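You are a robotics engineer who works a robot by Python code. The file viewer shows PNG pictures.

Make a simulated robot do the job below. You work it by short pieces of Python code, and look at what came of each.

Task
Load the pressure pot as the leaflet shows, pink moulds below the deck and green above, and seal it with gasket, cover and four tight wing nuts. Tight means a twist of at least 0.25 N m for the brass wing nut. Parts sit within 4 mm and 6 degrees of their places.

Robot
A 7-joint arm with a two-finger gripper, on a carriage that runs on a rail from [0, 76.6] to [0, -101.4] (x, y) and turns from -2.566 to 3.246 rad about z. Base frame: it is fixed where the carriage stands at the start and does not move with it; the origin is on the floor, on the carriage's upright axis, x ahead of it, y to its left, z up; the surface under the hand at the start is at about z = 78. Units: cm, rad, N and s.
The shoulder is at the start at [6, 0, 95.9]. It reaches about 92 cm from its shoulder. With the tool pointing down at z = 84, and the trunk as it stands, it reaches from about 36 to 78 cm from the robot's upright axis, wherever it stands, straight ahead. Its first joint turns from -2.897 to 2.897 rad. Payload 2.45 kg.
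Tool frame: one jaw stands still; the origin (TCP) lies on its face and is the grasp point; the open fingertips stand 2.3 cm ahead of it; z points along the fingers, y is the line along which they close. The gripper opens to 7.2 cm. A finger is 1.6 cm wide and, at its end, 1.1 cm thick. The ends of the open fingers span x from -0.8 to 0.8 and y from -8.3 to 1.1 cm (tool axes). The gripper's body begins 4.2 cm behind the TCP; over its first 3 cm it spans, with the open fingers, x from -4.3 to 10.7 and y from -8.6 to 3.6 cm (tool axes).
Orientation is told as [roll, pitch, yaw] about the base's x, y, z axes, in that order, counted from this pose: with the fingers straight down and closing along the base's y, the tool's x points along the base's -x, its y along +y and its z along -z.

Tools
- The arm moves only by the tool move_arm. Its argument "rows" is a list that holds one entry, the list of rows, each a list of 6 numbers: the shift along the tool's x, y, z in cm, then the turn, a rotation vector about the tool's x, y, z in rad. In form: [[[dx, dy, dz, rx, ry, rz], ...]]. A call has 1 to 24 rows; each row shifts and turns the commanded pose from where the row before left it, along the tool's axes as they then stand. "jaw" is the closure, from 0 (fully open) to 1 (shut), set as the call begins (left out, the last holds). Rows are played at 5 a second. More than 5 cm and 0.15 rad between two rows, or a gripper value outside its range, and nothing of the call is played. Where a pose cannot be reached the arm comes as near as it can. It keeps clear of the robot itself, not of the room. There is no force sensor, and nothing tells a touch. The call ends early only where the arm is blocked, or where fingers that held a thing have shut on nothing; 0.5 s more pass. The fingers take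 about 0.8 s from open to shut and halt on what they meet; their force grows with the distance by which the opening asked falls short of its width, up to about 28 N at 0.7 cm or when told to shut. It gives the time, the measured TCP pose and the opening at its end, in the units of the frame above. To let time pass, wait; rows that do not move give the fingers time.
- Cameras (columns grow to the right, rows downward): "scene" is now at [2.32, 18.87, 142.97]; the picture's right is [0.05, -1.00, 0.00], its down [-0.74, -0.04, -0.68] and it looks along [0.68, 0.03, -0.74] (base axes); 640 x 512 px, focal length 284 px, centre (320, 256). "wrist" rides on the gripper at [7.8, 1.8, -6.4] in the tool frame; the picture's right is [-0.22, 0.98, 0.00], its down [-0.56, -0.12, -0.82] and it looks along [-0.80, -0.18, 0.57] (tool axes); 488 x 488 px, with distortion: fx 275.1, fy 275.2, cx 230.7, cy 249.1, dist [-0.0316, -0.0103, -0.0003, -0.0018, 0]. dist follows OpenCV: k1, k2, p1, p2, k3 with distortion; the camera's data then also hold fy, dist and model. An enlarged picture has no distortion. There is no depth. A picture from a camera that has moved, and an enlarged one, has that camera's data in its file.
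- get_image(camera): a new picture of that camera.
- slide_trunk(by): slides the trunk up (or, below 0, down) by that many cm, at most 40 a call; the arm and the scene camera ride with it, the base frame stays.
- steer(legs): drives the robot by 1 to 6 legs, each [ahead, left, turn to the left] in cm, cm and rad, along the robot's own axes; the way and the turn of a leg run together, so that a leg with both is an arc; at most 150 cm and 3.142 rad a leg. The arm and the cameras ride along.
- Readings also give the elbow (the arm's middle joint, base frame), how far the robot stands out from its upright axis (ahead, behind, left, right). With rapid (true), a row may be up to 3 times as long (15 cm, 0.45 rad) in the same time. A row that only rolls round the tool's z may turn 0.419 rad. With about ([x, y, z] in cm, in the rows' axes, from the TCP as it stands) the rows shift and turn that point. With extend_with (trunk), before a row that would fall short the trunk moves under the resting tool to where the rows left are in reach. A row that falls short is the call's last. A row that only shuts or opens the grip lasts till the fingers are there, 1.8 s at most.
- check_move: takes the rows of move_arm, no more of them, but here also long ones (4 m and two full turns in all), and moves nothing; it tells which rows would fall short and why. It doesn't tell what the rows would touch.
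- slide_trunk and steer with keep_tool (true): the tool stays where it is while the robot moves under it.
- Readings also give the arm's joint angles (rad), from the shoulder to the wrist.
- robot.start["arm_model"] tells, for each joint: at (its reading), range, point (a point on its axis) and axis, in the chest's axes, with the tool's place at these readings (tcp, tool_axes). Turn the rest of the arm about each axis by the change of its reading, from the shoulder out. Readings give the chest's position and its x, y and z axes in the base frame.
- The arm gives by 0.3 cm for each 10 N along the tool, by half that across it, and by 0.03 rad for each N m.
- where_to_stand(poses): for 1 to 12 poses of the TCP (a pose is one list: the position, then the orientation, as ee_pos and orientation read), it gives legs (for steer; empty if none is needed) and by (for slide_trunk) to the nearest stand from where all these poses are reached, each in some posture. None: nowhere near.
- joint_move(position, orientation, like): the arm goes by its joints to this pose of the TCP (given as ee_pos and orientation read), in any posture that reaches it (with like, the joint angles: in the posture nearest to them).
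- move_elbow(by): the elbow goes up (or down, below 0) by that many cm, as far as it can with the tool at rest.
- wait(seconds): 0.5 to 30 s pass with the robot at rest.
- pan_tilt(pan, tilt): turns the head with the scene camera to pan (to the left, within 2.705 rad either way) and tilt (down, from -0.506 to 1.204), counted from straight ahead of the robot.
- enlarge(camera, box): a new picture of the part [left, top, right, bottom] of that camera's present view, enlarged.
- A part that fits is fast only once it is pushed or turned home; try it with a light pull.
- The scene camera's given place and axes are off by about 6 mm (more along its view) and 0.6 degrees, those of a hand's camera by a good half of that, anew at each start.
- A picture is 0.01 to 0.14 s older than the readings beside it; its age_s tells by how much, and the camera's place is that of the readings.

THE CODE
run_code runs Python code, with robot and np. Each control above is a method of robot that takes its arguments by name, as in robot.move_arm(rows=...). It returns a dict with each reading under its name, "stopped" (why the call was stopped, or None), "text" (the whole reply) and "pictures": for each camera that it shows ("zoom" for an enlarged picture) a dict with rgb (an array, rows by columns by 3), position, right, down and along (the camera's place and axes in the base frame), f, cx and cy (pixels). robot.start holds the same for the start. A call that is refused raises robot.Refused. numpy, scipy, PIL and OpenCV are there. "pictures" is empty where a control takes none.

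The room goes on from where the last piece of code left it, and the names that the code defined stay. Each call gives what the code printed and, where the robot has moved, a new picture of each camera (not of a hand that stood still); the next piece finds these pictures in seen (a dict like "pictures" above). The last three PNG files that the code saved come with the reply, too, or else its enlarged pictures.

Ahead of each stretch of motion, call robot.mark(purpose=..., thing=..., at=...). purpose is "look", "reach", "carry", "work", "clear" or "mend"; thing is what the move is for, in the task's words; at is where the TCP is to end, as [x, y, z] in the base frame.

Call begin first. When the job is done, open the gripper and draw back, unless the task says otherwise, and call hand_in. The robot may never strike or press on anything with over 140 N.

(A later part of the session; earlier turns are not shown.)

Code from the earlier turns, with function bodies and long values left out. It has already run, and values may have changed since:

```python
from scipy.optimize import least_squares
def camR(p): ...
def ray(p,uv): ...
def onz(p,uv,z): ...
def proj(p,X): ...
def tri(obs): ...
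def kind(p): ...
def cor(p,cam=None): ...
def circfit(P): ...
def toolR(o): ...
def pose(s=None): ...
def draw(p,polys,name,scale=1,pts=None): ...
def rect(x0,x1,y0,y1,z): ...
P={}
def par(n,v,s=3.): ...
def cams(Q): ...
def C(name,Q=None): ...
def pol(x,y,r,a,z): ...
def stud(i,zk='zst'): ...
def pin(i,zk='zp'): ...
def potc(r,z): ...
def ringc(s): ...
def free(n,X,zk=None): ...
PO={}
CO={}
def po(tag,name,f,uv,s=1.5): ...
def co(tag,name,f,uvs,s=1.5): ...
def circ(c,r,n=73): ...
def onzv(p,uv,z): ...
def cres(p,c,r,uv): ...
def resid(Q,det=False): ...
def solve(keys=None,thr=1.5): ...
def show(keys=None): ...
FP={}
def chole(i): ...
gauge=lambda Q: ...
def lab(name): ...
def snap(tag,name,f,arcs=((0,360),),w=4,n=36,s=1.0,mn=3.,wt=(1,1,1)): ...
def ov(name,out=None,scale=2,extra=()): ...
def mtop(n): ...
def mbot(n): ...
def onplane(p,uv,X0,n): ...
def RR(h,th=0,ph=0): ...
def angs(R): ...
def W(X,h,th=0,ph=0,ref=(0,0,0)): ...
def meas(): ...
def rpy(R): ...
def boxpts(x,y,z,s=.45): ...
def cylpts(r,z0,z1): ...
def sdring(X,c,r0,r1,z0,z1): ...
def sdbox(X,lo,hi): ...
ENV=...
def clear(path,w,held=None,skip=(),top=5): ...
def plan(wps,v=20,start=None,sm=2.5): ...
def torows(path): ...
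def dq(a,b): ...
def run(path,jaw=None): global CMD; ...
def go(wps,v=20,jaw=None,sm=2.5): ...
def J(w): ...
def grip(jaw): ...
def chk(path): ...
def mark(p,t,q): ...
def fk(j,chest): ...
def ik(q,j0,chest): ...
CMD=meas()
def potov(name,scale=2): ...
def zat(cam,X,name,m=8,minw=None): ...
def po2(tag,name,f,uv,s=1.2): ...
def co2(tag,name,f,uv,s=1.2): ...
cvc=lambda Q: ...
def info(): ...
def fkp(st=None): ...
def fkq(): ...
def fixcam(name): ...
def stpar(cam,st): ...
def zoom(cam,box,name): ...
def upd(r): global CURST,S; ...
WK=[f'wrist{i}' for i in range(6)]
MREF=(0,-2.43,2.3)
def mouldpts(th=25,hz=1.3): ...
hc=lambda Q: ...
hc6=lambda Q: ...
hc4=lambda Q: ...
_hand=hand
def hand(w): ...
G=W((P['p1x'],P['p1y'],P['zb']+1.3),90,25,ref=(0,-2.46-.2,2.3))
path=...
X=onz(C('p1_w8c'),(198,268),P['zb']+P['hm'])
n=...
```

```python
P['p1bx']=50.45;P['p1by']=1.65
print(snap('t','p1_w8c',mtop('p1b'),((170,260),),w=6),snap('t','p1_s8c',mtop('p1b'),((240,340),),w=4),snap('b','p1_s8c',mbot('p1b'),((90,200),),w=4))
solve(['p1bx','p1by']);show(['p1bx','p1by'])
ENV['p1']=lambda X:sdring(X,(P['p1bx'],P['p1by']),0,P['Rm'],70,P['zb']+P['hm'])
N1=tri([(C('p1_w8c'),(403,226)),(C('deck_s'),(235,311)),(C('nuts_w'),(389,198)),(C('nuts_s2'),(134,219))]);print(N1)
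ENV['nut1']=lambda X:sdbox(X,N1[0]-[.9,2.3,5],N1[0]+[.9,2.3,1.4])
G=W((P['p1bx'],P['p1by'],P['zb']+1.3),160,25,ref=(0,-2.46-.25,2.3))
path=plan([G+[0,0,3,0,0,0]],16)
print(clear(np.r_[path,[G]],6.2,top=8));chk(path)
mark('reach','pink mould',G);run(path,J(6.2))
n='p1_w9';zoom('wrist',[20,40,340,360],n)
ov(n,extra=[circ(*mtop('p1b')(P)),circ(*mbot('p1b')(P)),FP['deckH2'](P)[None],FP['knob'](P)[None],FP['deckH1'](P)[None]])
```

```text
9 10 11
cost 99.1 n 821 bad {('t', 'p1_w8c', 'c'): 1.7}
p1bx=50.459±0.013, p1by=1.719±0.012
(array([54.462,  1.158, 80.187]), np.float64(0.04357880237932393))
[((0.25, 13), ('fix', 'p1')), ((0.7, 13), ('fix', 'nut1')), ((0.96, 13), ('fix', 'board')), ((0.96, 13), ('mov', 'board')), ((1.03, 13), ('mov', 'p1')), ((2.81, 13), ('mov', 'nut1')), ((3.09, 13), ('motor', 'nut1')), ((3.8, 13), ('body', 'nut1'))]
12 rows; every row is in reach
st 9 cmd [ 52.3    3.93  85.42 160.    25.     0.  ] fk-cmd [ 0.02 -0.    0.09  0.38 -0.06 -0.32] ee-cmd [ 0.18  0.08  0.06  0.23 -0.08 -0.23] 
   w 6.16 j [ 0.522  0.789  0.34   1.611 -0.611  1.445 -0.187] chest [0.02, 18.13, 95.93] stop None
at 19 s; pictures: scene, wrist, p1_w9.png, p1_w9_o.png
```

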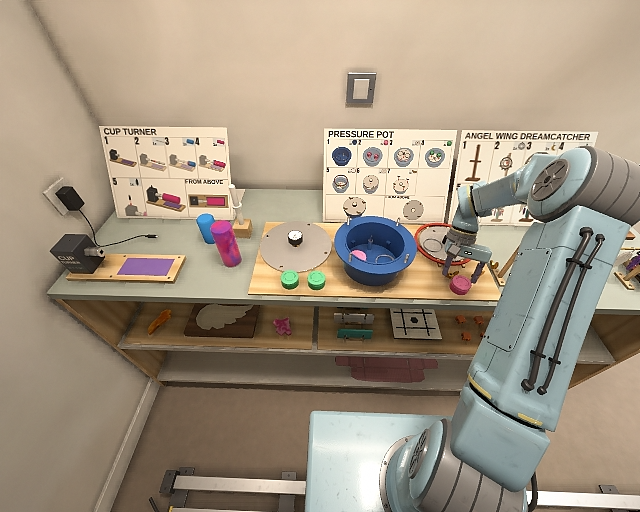

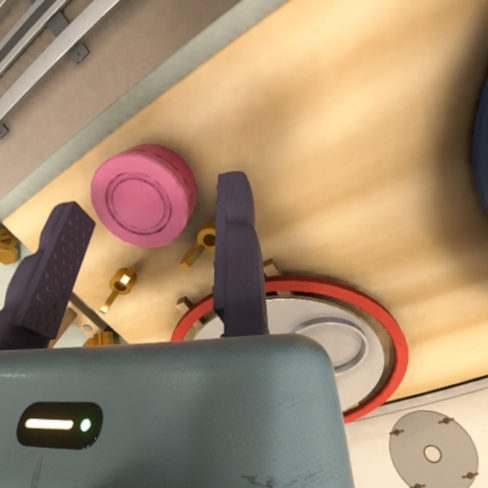

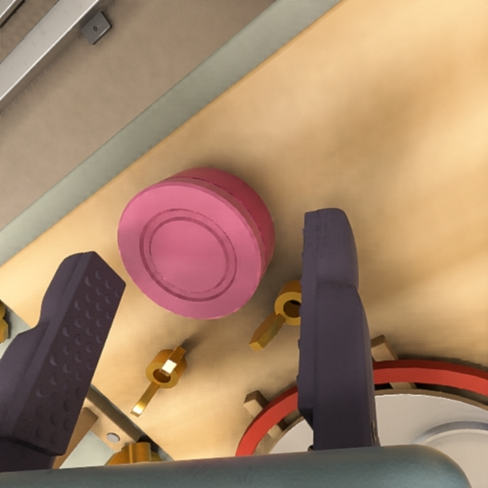

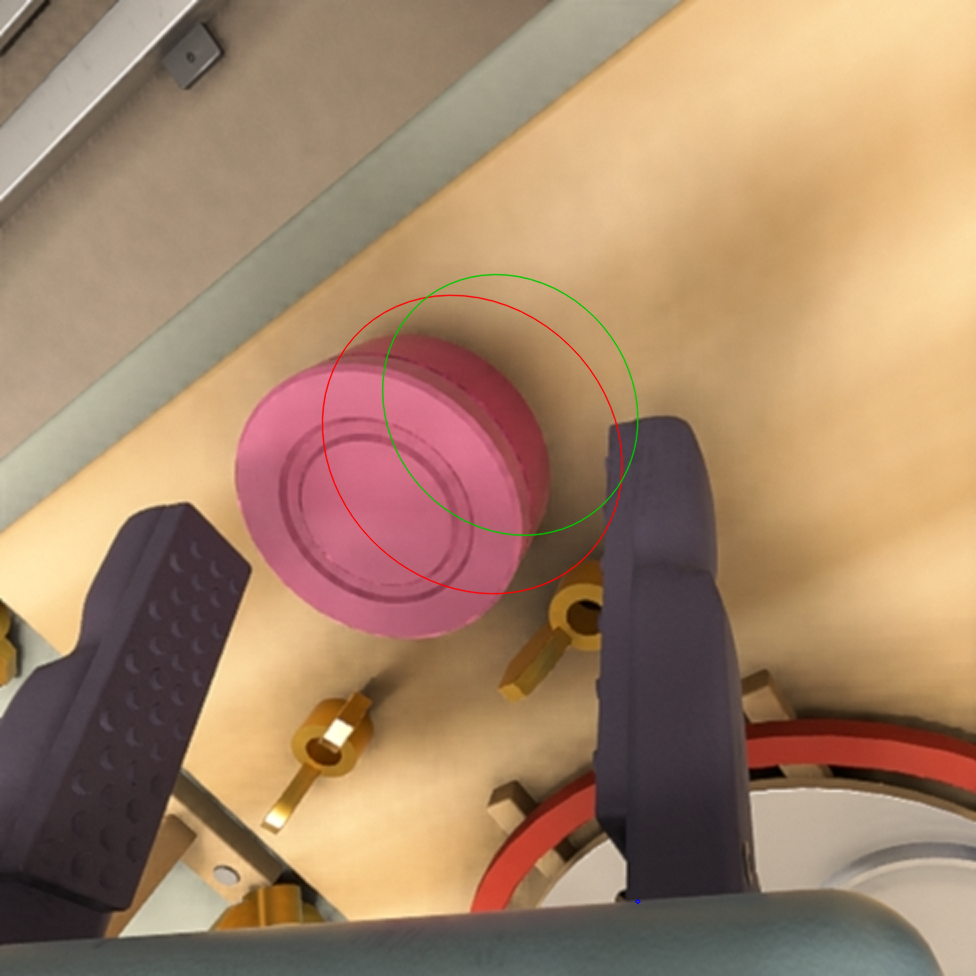

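```python
def fitmould(name,ztop,guess,col='pink',arcs=None):
    par('tmx',guess[0],5);par('tmy',guess[1],5)
    f=lambda Q:(np.array([Q['tmx'],Q['tmy'],ztop]),Q['Rm'])
    cp=C(name)['position']
    for w in(14,6,3):
        a=np.degrees(np.arctan2(P['tmy']-cp[1],P['tmx']-cp[0]))
        snap('tm',name,f,arcs or ((a-70,a+70),),w=w);uv=CO.pop(('tm',name))[1];p=C(name)
        r=least_squares(lambda x:cres(p,np.r_[x,ztop],P['Rm'],uv),[P['tmx'],P['tmy']],loss='cauchy');P['tmx'],P['tmy']=r.x
    del P['tmx'],P['tmy']
    return r.x,np.median(abs(r.fun))
for k in [k for k in CO if k[1] in('p1_w8c','p1_s8c')]: del CO[k]
zt=P['zb']+P['hm']
a=fitmould('p1_w9',zt,onz(C('p1_w9'),(188,255),zt));print(a)
zoom('wrist',[20,40,340,360],'p1_w9b');b=fitmould('p1_w9b',zt,a[0]);print(b)
r=robot.wait(seconds=1);upd(r)
zoom('wrist',[20,40,340,360],'p1_w10');c=fitmould('p1_w10',zt,b[0]);print(c)
```

```text
(array([50.418, -0.289]), np.float64(0.2418697207801774))
(array([50.418, -0.287]), np.float64(0.24186926920803214))
st 10 cmd [ 52.3    3.93  85.42 160.    25.     0.  ] fk-cmd [ 0.01 -0.04  0.08  0.2  -0.05 -0.22] ee-cmd [ 0.17  0.07  0.06  0.06 -0.13 -0.23] 
   w 6.16 j [ 0.522  0.789  0.339  1.611 -0.611  1.445 -0.185] chest [0.01, 18.14, 95.93] stop None
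(array([50.412, -0.302]), np.float64(0.23249404710435195))
at 20 s; pictures: scene, wrist, p1_w9b.png, p1_w10.png
```

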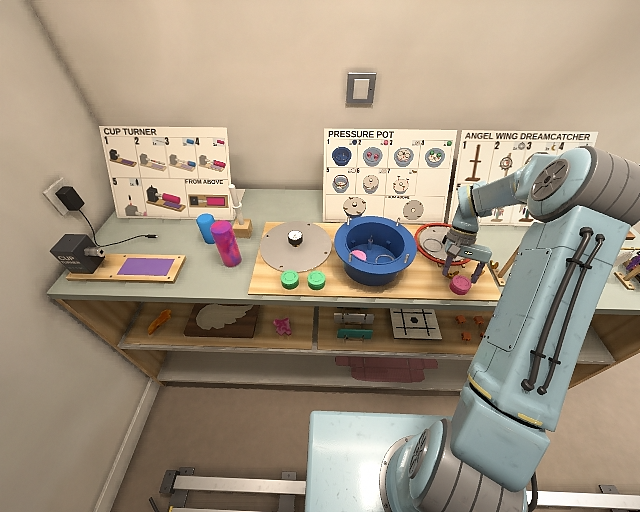

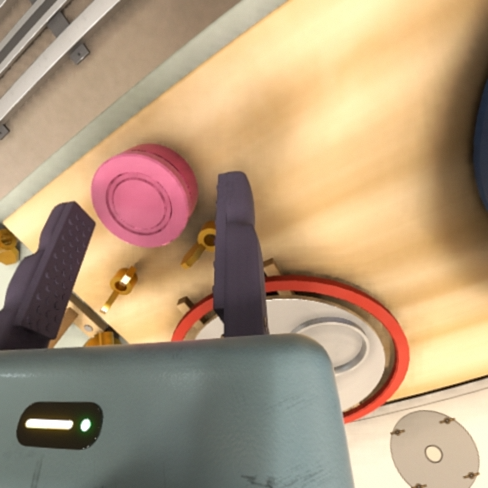

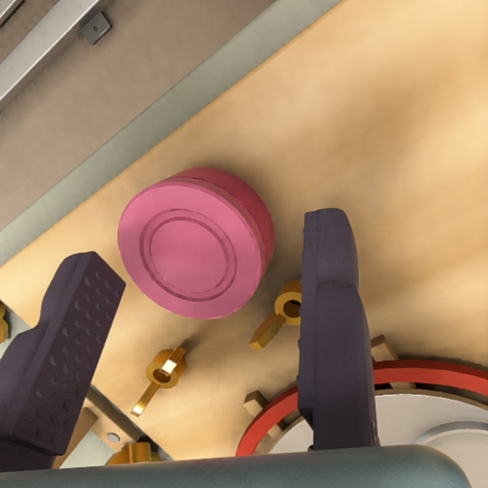

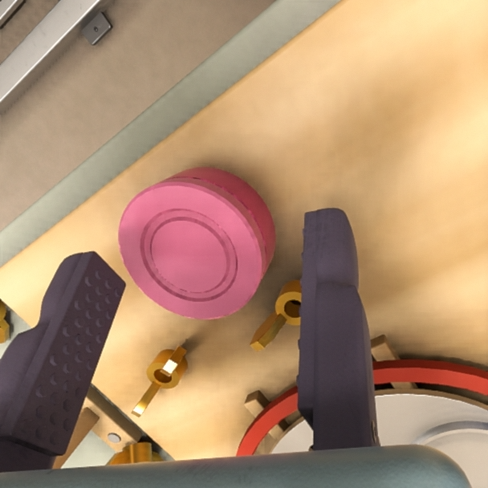

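```python
P['p1bx'],P['p1by']=c[0]
G=W((*c[0],P['zb']+1.3),170,25,ref=(0,-2.46-.25,2.3))
path=plan([G+[0,0,2.6,0,0,0],G],[8,6],sm=2)
print(clear(path,6.2,top=6))
mark('reach','pink mould',G);run(path);grip(1)
zoom('wrist',[60,100,300,340],'h_w12');c=fitmould('h_w12',zt,c[0]);t,R=fkp();print(c,t+R@MREF)
```

```text
[((0.25, 6), ('fix', 'p1')), ((0.81, 6), ('fix', 'nut1')), ((0.96, 6), ('fix', 'board')), ((0.96, 6), ('mov', 'board')), ((1.03, 6), ('mov', 'p1')), ((3.25, 6), ('motor', 'nut1'))]
st 11 cmd [ 51.84   2.2   82.42 170.    25.     0.  ] fk-cmd [ 0.03  0.03 -0.13 -0.02 -0.06 -0.39] ee-cmd [ 0.    0.01 -0.05 -0.2   0.04 -0.23] 
   w 6.16 j [ 0.539  0.846  0.353  1.62  -0.702  1.391 -0.274] chest [0.07, 18.23, 96.06] stop None
st 12 cmd [ 51.84   2.2   82.42 170.    25.     0.  ] fk-cmd [ 0.02  0.01 -0.01  0.21 -0.08 -0.09] ee-cmd [-0.02 -0.02 -0.    0.09  0.04 -0.11] 
   w 4.86 j [ 0.536  0.843  0.351  1.621 -0.707  1.393 -0.276] chest [0.05, 18.22, 96.06] stop None
(array([50.416, -0.014]), np.float64(0.3781124148496703)) [50.488 -0.014 80.326]
at 23 s; pictures: scene, wrist, h_w12.png
```

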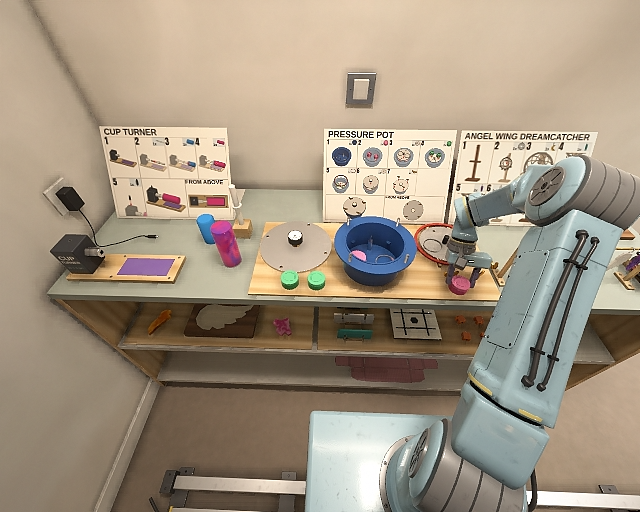

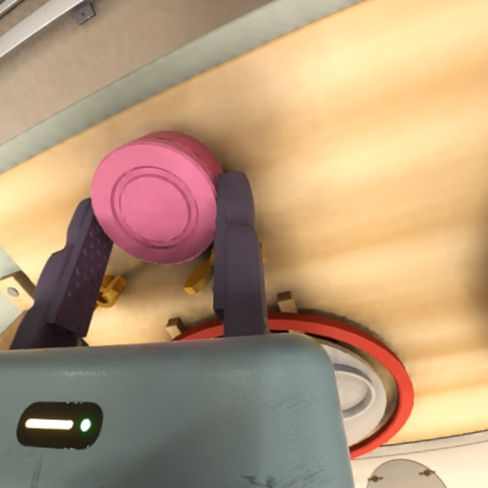

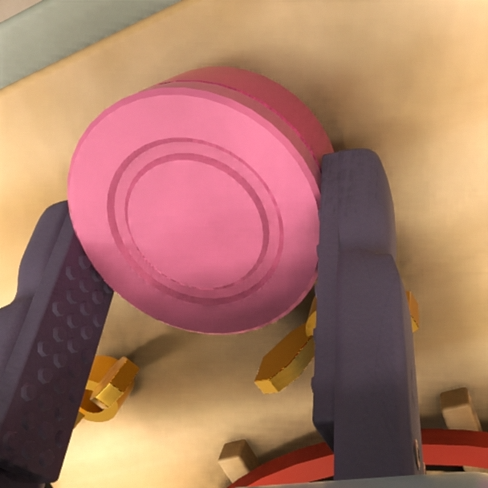

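```python
HREF=R.T@(np.r_[c[0],P['zb']]-t)
rc=ringc(-1)(P)[0]
T=W((rc[0],rc[1],P['zfl']),270,25,ref=HREF)
path=plan([W((50.6,1,90),195,25,ref=HREF),W((53,8,94),225,25,ref=HREF),W((rc[0],rc[1],94),265,25,ref=HREF),T+[0,0,8,0,0,0],T+[0,0,2,0,0,0]],[18,20,20,14,10])
print(clear(path[2:],4.83,mouldpts(),skip=('p1',),top=8));chk(path)
mark('carry','pink mould',T);run(path)
n='pot_w13';zoom('wrist',[0,0,420,420],n)
t,R=fkp();X=t+R@HREF;print(X,rc,fitmould(n,X[2]+P['hm'],X));potov(n)
```

```text
[((0.63, 0), ('held', 'nut1')), ((1.2, 18), ('fix', 'lug2')), ((1.24, 18), ('mov', 'lug3')), ((1.25, 14), ('held', 'flange')), ((1.25, 14), ('held', 'wall')), ((1.63, 18), ('motor', 'wall')), ((1.7, 18), ('motor', 'flange')), ((1.87, 15), ('fix', 'wall'))]
20 rows; every row is in reach
st 13 cmd [ 56.01  20.36  85.17 270.    25.     0.  ] fk-cmd [ 0.1   0.01  0.24 -0.28 -0.01  0.12] ee-cmd [ 0.09  0.03  0.13 -0.39 -0.08  0.  ] 
   w 4.86 j [ 0.195  0.75   0.569  1.813 -1.302  1.255 -0.991] chest [0.0, 18.25, 95.95] stop None
[58.555 19.307 82.042] [58.451 19.311 80.215] (array([58.556, 19.336]), np.float64(0.1281213715059714))
at 27 s; pictures: scene, wrist, pot_w13.png, pot_w13_o.png
```

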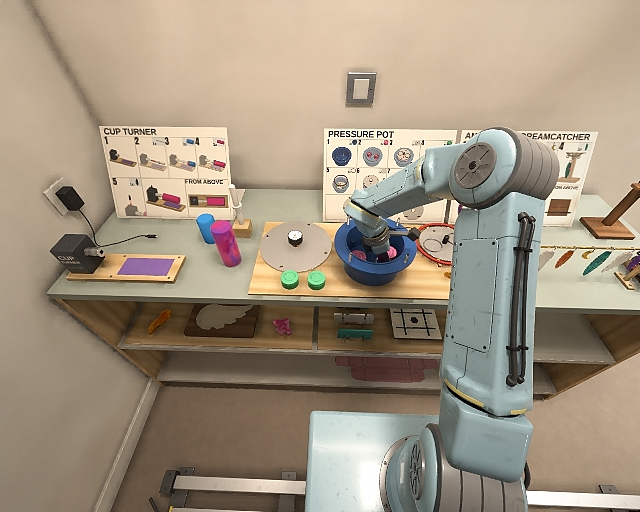

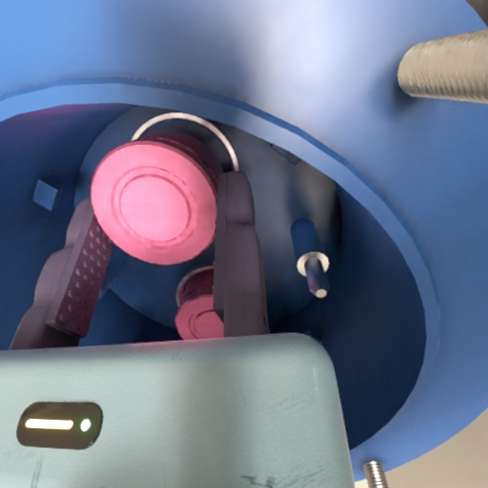

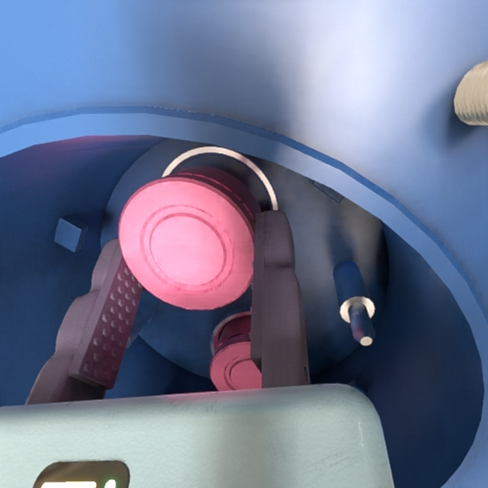

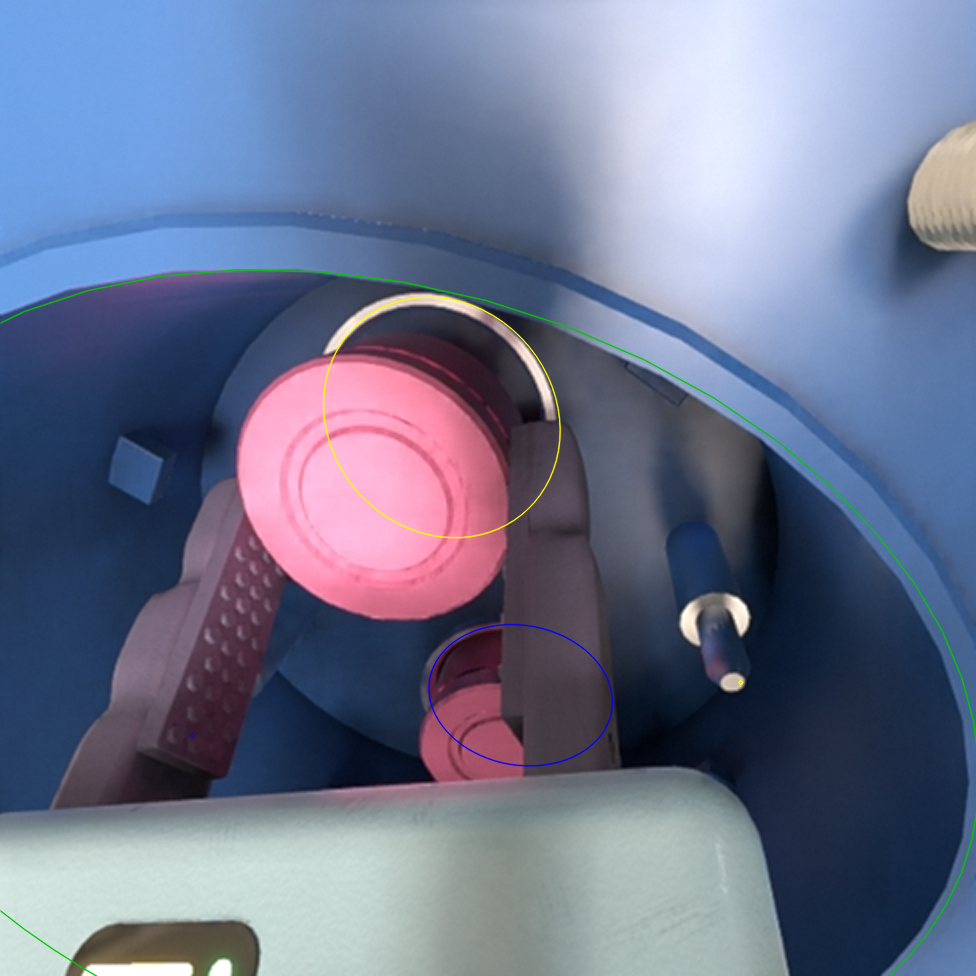

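```python
po2('pinN',n,pin(1),(732,682),1);po2('pinNs',n,pin(1,'zps'),(715,620.5),1)
co2('rR',n,ringc(-1),[(330,350),(372,311),(425,299),(480,315),(528,360),(552,415)]);co2('rL',n,ringc(1),[(424,690),(445,645),(495,626)])
snap('li',n,potc('Rli','zl'),((170,290),),w=7,s=2)
solve();show(['zb','hm','px','py','zfl','zr','zl','zf','zst','zps','zp','dp','Rs','pyaw']+WK)
m=fitmould(n,X[2]+P['hm'],X)[0];d=np.r_[ringc(-1)(P)[0][:2]-m,79.82-X[2]+.05];print(d)
T=CMD+np.r_[d,0,0,0];go([T],4)
print(fkp()[0]+fkp()[1]@HREF)
zoom('wrist',[60,60,320,320],'h_w14')
mark('clear','pink mould',CMD+[0,0,12,0,0,0]);grip(J(5.6))
# deck model
for k,v in dict(dkx=67.2,dky=-.2,zdk=80.2,Rdk=7.7,zkn=83.1,dh=5.8,gx=67.2,gy=-.2,Rgo=9.3,Rgi=8.5,zgt=80.4).items(): par(k,v)
par('dkyaw',.36,.3)
def dhole(i): return lambda Q: pol(Q['dkx'],Q['dky'],Q['dh'],Q['dkyaw']+i*np.pi,Q['zdk'])
dknob=lambda Q:np.array([Q['dkx'],Q['dky'],Q['zkn']]);dkc=lambda Q:(np.array([Q['dkx'],Q['dky'],Q['zdk']]),Q['Rdk'])
gko=lambda Q:(np.array([Q['gx'],Q['gy'],Q['zgt']]),Q['Rgo']);gki=lambda Q:(np.array([Q['gx'],Q['gy'],Q['zgt']]),Q['Rgi'])
for (t_,n_),(f,uv,s) in list(PO.items()):
    if t_ in('deckH1','deckH2','knob'): PO[(t_,n_)]=({'deckH1':dhole(0),'deckH2':dhole(1),'knob':dknob}[t_],uv,s)
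for k in [k for k in P if k[:-1] in('deckH1','deckH2','knob')]: del P[k]
po('deckH1','deck_s2',dhole(0),(218,165));po('deckH2','deck_s2',dhole(1),(356.5,322));po('knob','deck_s2',dknob,(303,198),2);po2('deckH2','p1_w8',dhole(1),(669,766))
solve();show(['dkx','dky','zdk','zkn','dh','dkyaw'])
for n in('deck_s','p1_w8'): ov(n,extra=[circ(*dkc(P)),circ(*gko(P)),circ(*gki(P))])
```

```text
cost 96.1 n 960 bad {}
zb=78.970±0.077, hm=2.652±0.037, px=58.499±0.025, py=23.613±0.022, zfl=79.732±0.076, zr=80.174±0.081, zl=88.700±0.068, zf=88.408±0.072, zst=91.169±0.070, zps=83.260±0.080, zp=85.295±0.075, dp=5.794±0.017, Rs=10.168±0.014, pyaw=0.003±0.002, wrist0=0.324±0.034, wrist1=-0.184±0.040, wrist2=0.497±0.060, wrist3=-0.004±0.001, wrist4=0.003±0.001, wrist5=0.000±0.001
[ 0.092  0.008 -2.172]
st 14 cmd [ 56.1   20.36  83.   270.    25.     0.  ] fk-cmd [ 0.06  0.    0.31 -0.13  0.03  0.5 ] ee-cmd [-0.09  0.11  0.42 -0.1  -0.02  0.46] 
   w 4.82 j [ 0.199  0.792  0.576  1.824 -1.349  1.23  -0.932] chest [0.01, 18.11, 95.92] stop None
[58.634 19.323 79.952]
st 15 cmd [ 56.1   20.36  83.   270.    25.     0.  ] fk-cmd [ 0.01 -0.07  0.03 -0.07  0.03  0.03] ee-cmd [-0.02  0.06  0.03  0.07  0.15  0.  ] 
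   w 5.56 j [ 0.199  0.798  0.574  1.822 -1.347  1.232 -0.935] chest [0.05, 18.12, 95.9] stop None
cost 98.6 n 977 bad {}
dkx=67.429±0.067, dky=-0.312±0.065, zdk=80.125±0.102, zkn=82.894±0.117, dh=5.816±0.028, dkyaw=0.350±0.006
at 30 s; pictures: scene, wrist, h_w14.png, deck_s_o.png, p1_w8_o.png
```

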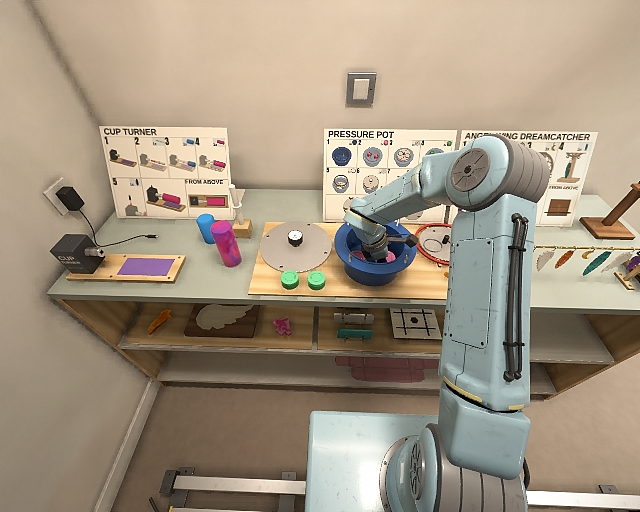

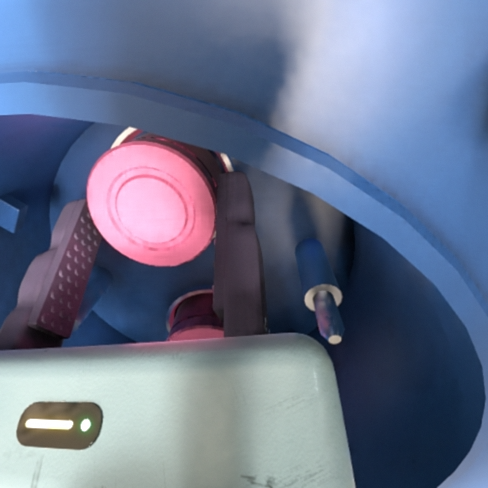

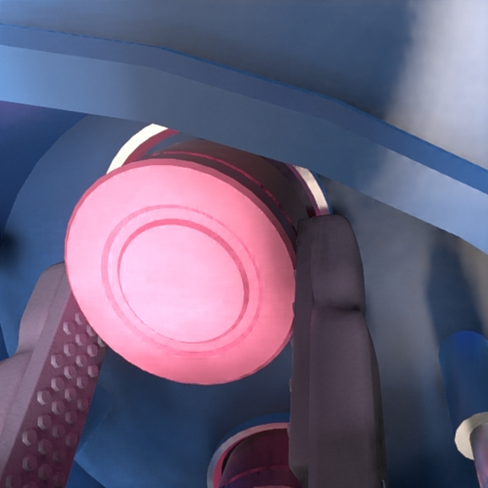

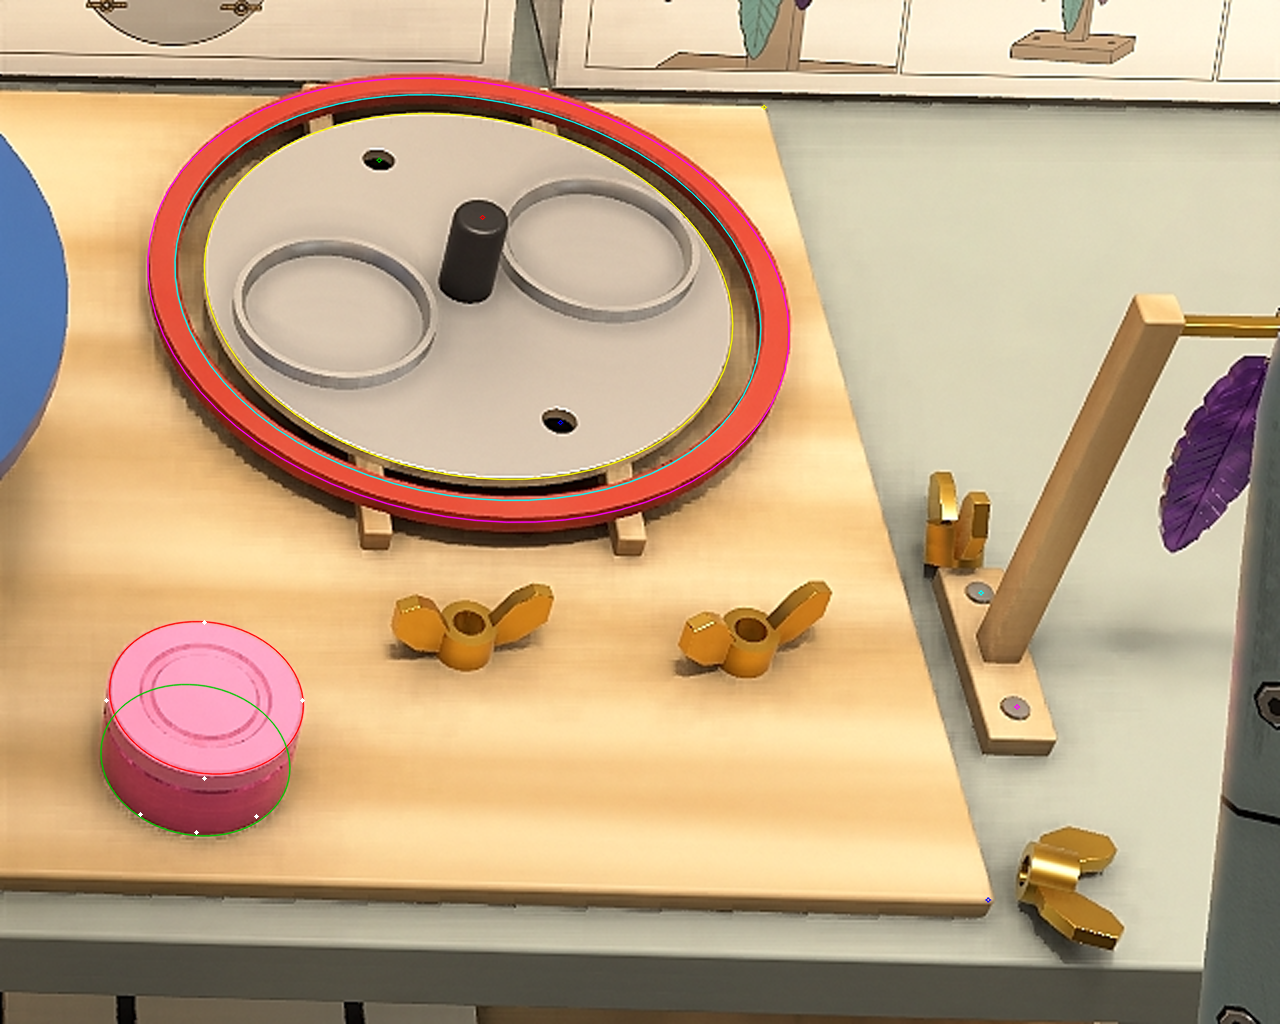

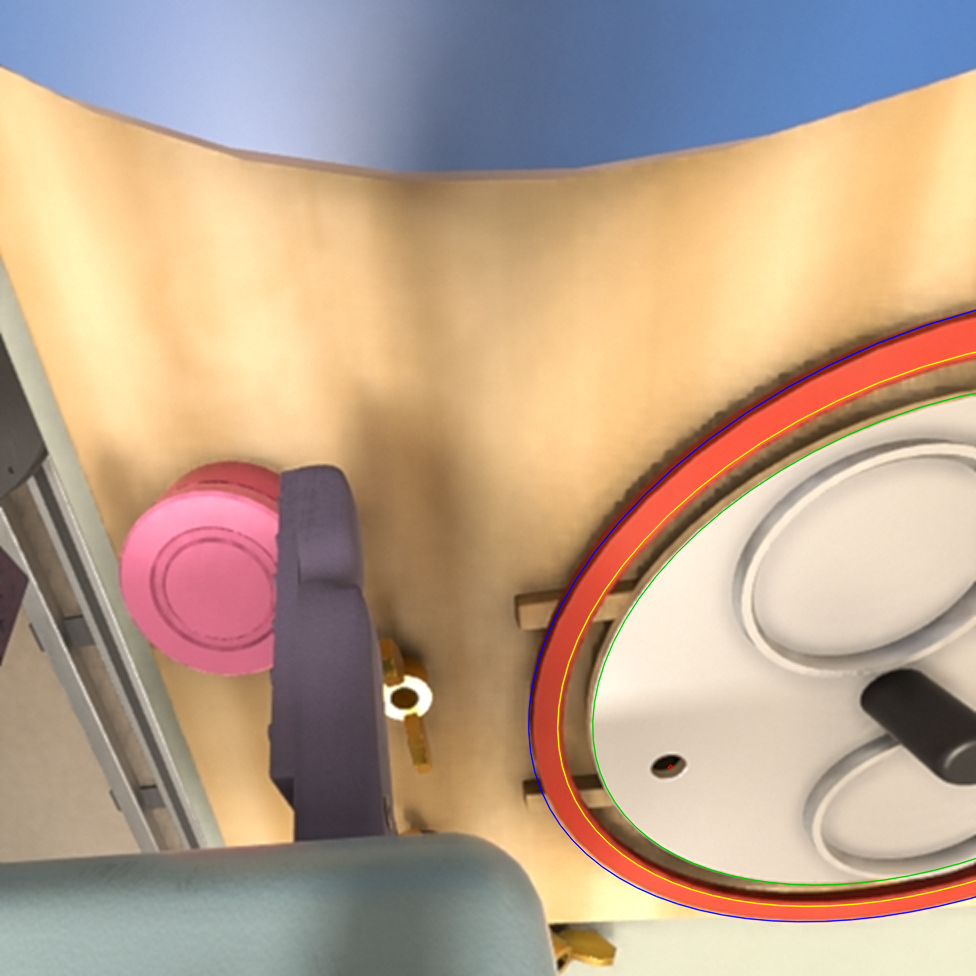

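```python
ENV['p1']=lambda X:sdring(X,ringc(-1)(P)[0],0,P['Rm'],70,P['zfl']+P['hm'])
KREF=(0,-.75-.15,2.3)
hd=270+np.degrees(P['dkyaw'])
G=W((P['dkx'],P['dky'],P['zdk']+.8),hd,0,ref=KREF)
print(clear([W((P['px'],P['py'],83.65+.8),270,0,ref=KREF)],3))
path=plan([CMD+[-.3,0,.4,0,0,0],CMD+[-.3,0,12.5,0,0,0],W((64,7,95),hd-5,8,ref=KREF),G+[0,0,9,0,0,0],G+[0,0,3.5,0,0,0]],[5,18,22,22,14])
print(clear(np.r_[path[2:],[G]],5.6,top=8));chk(path)
mark('reach','deck',G);run(path)
n='dk_w16';zoom('wrist',[20,0,400,380],n);ov(n,extra=[circ(*dkc(P)),circ(*gko(P)),circ(*gki(P)),dhole(0)(P)[None],dhole(1)(P)[None],circ(dknob(P),.75)])
zat('scene',np.r_[circ(*potc('Rf','zf')(P))],'pot_s16',10)
ov('pot_s16',extra=[circ(np.r_[ringc(s)(P)[0][:2],P['zfl']+P['hm']],P['Rm']) for s in(1,-1)],scale=1)
```

```text
[((2.23, 0), ('mov', 'pin0')), ((2.35, 0), ('body', 'wall')), ((2.36, 0), ('fix', 'p1')), ((2.36, 0), ('fix', 'p2')), ((2.61, 0), ('mov', 'p1'))]
[((0.21, 0), ('fix', 'p1')), ((0.56, 0), ('mov', 'p1')), ((0.65, 0), ('mov', 'lug3')), ((1.03, 0), ('fix', 'lug2')), ((1.4, 0), ('motor', 'wall')), ((1.47, 0), ('motor', 'flange')), ((1.54, 0), ('mov', 'wall')), ((1.7, 2), ('mov', 'flange'))]
15 rows; every row is in reach
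st 16 cmd [ 66.58  -0.62  86.73 290.05   0.     0.  ] fk-cmd [ 0.06 -0.1   0.05  0.02 -0.14  0.19] ee-cmd [-0.11  0.11  0.14  0.01 -0.29  0.17] 
   w 5.56 j [ 0.658  0.997  0.731  1.237 -1.04   1.349 -2.196] chest [0.04, 18.12, 95.89] stop None
at 33 s; pictures: scene, wrist, dk_w16_o.png, pot_s16.png, pot_s16_o.png
```

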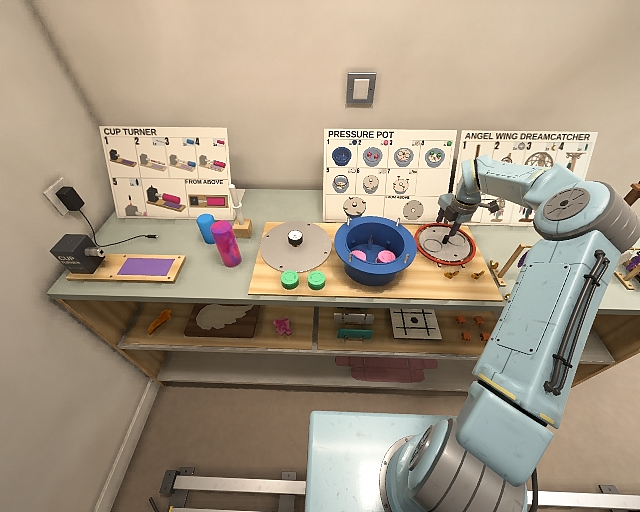

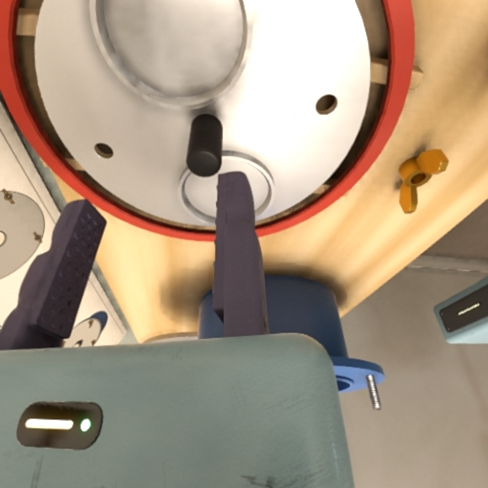

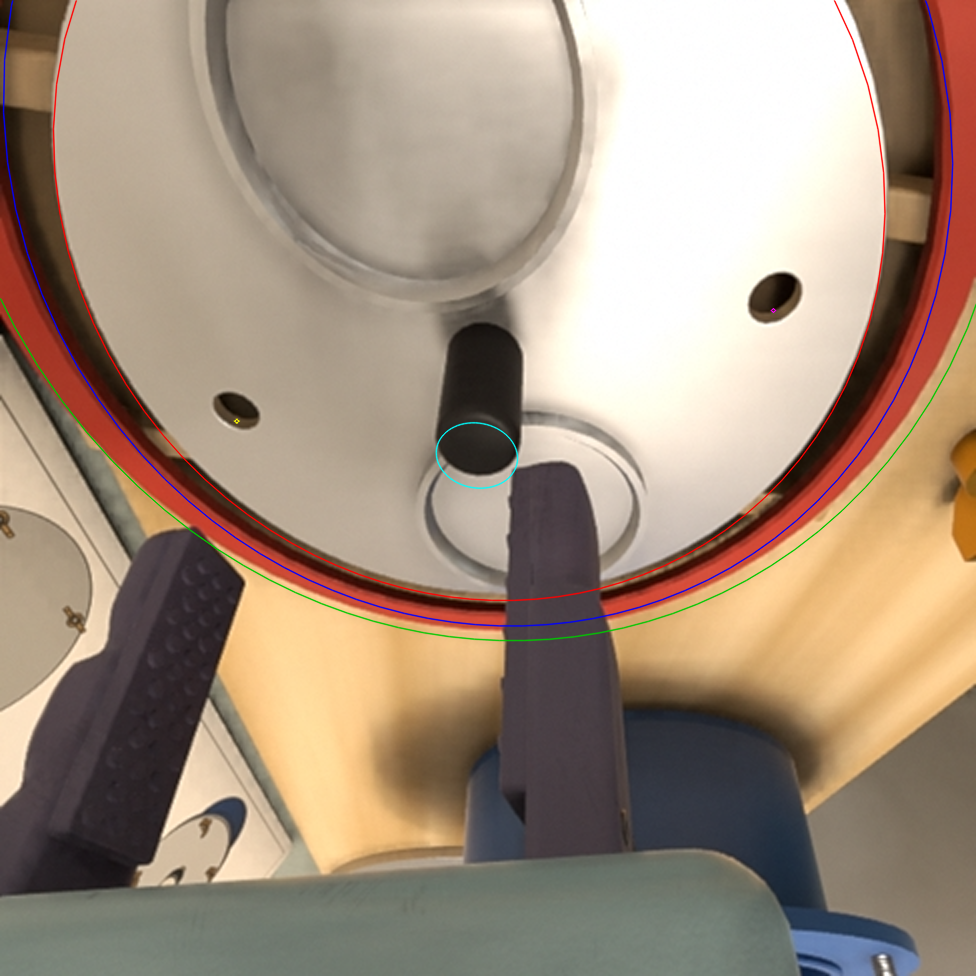

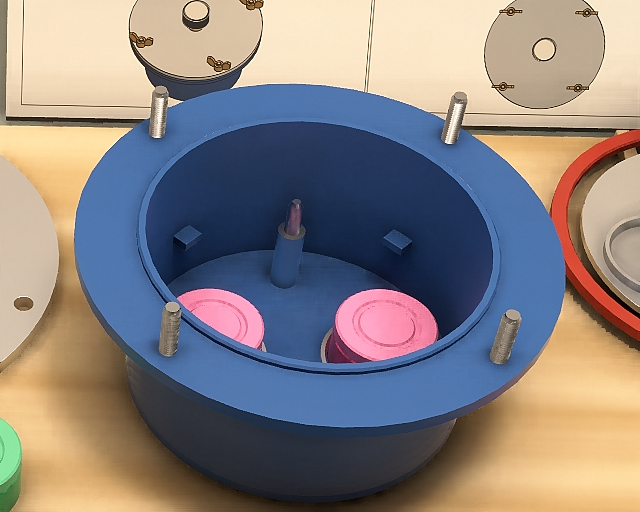

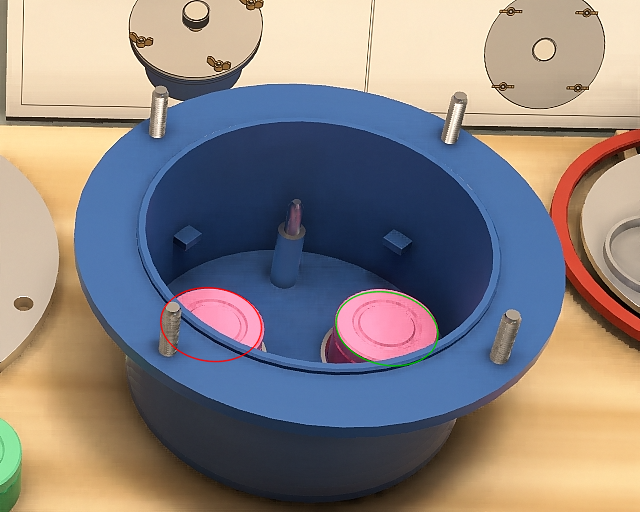

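```python
n='dk_w16'
po2('deckH1',n,dhole(0),(237,410.5),1);po2('deckH2',n,dhole(1),(775,297.5),1);po2('knob',n,dknob,(479,444),2)
DK=['dkx','dky','zdk','zkn','dh','dkyaw','Rdk']
solve();snap('dk',n,dkc,((-10,70),(160,240)),w=3);snap('dk','p1_w8',dkc,((230,290),),w=3)
snap('go',n,gko,((40,80),(130,190)),w=5,wt=(0,1,1));snap('go','deck_s',gko,((-110,70),),w=5,wt=(0,1,1));snap('go','deck_w',gko,((-120,40),),w=6,wt=(0,1,1));snap('go','p1_w8',gko,((230,290),),w=5,wt=(0,1,1))
snap('gi','deck_s',gki,((100,240),),w=5,wt=(0,1,1));snap('gi','deck_w',gki,((70,220),),w=6,wt=(0,1,1));snap('gi','p1_w8',gki,((100,180),),w=6,wt=(0,1,1))
solve();show(DK+['gx','gy','Rgo','Rgi','zgt','px','py','zb','zps']+WK)
hd=270+np.degrees(P['dkyaw'])
G=W((P['dkx'],P['dky'],P['zdk']+.8),hd,0,ref=(0,-.75-.08,2.3));G[:2]-=dq(fkq(),CMD)[:2]*.5
print(G,[round(P[f'st16wrist{i}'],3) for i in range(6)])
```

```text
cost 101.3 n 989 bad {}
cost 108.1 n 1090 bad {('flo', 'pot_s1', 'c'): 1.5}
dkx=67.438±0.037, dky=-0.413±0.036, zdk=80.004±0.069, zkn=82.749±0.085, dh=5.811±0.022, dkyaw=0.350±0.004, Rdk=7.700±0.028, gx=67.434±0.048, gy=-0.373±0.039, Rgo=9.354±0.027, Rgi=8.507±0.025, zgt=80.185±0.075, px=58.489±0.020, py=23.594±0.019, zb=78.942±0.069, zps=83.206±0.074, wrist0=0.352±0.029, wrist1=-0.181±0.037, wrist2=0.524±0.055, wrist3=-0.004±0.001, wrist4=0.001±0.001, wrist5=0.001±0.001
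[ 66.626  -0.648  83.104 290.059   0.      0.   ] [np.float64(-0.018), np.float64(0.044), np.float64(0.002), np.float64(-0.0), np.float64(-0.0), np.float64(-0.0)]
at 33 s; pictures: none, as the robot has not moved
```

```python
mark('reach','deck',G);go([G],7,jaw=J(2.8));grip(1)
n='dk_w18';zoom('wrist',[0,0,400,400],n);ov(n,extra=[circ(*dkc(P)),dhole(0)(P)[None],dhole(1)(P)[None],circ(dknob(P),.75)])
```

```text
st 17 cmd [ 66.63  -0.65  83.1  290.06   0.     0.  ] fk-cmd [ 0.08 -0.02  0.04  0.21 -0.15  0.22] ee-cmd [-0.05 -0.04  0.12  0.01 -0.29  0.17] 
   w 2.74 j [ 0.653  1.044  0.714  1.258 -1.045  1.274 -2.152] chest [0.06, 18.11, 95.89] stop None
st 18 cmd [ 66.63  -0.65  83.1  290.06   0.     0.  ] fk-cmd [ 0.03  0.03 -0.01  0.16 -0.21  0.14] ee-cmd [ 0.02  0.06  0.12  0.06 -0.17  0.17] 
   w 1.52 j [ 0.653  1.044  0.714  1.26  -1.045  1.274 -2.15 ] chest [0.06, 18.12, 95.89] stop None
at 35 s; pictures: scene, wrist, dk_w18.png, dk_w18_o.png
```

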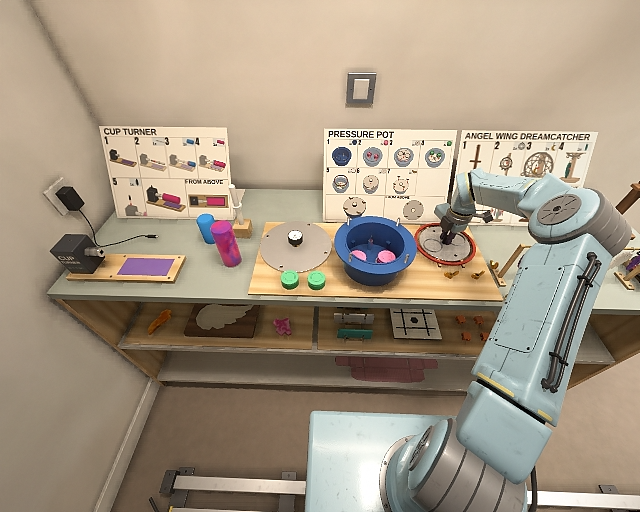

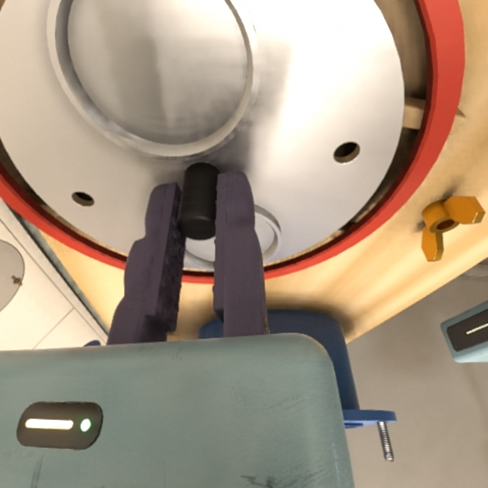

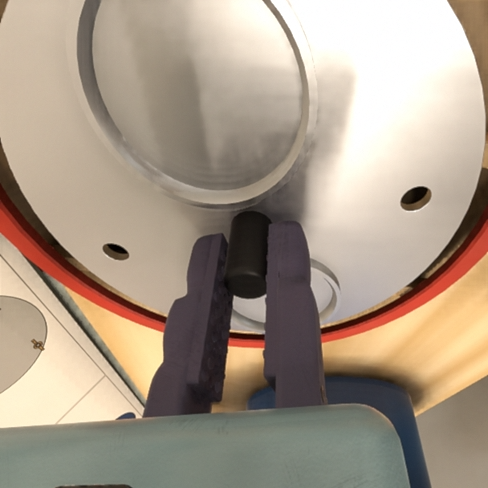

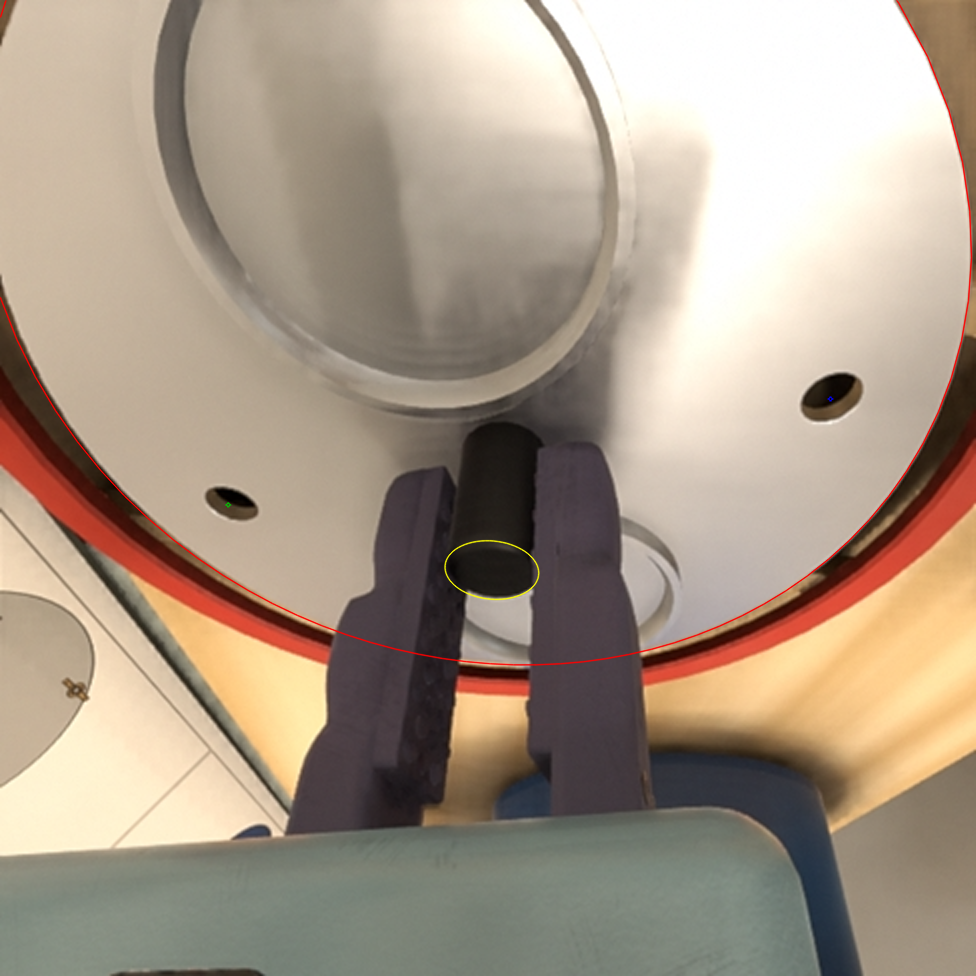

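```python
def h2(uv): return (np.array(uv)+.5)/2-.5
t,R=fkp();H0=onz(C(n),h2((231.5,503.5)),P['zdk']);H1=onz(C(n),h2((831.5,397)),P['zdk'])
DREF=R.T@((H0+H1)/2-t);yw=np.degrees(np.arctan2(*(H0-H1)[1::-1]));print(DREF,yw,np.linalg.norm(H0-H1))
hT=CMD[3]-yw+np.degrees(P['pyaw'])
deckpts=np.r_[circ((0,0,0),7.7,72),circ((0,0,.4),7.7,72),circ((0,0,.4),5,50),circ((0,0,.4),2.5,30)]+DREF
T=W((P['px'],P['py'],P['zps']+.35),hT,ref=DREF)
path=plan([CMD+[0,0,14.5,0,0,0],W((P['px'],P['py'],94.5),hT,ref=DREF),W((P['px'],P['py'],90),hT,ref=DREF)],[14,18,9])
print(clear(path[2:],1.5,deckpts));chk(path)
mark('carry','deck',T);run(path)
n='dk_w19';zoom('wrist',[0,0,400,400],n);t,R=fkp();X=t+R@DREF;print(X)
t18,R18=fkp(18)
ov(n,extra=[circ(X,7.7),circ(*potc('Rli','zl')(P)),(t+R@R18.T@(H0-t18))[None],(t+R@R18.T@(H1-t18))[None],stud(0)(P)[None],stud(1)(P)[None]])
zat('scene',np.r_[circ(*potc('Rf','zf')(P))],'pot_s19',10);ov('pot_s19',extra=[circ(X,7.7)])
```

```text
[ 0.103 -0.745  3.095] 20.147415665881926 11.553114773442472
[((0.99, 16), ('held', 'wall')), ((1.28, 16), ('held', 'flange')), ((2.07, 14), ('held', 'stud3')), ((2.08, 16), ('held', 'stud2')), ((2.09, 14), ('held', 'stud1'))]
18 rows; every row is in reach
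st 19 cmd [ 57.74  23.7   93.1  269.98   0.     0.  ] fk-cmd [ 0.03 -0.03  0.15 -0.09 -0.14  0.12] ee-cmd [ 0.09  0.03  0.01 -0.19 -0.11  0.11] 
   w 1.52 j [ 0.405  0.667  0.775  1.7   -0.859  1.171 -1.326] chest [-0.03, 18.12, 95.89] stop None
[58.522 23.574 90.155]
at 39 s; pictures: scene, wrist, dk_w19_o.png, pot_s19.png, pot_s19_o.png
```

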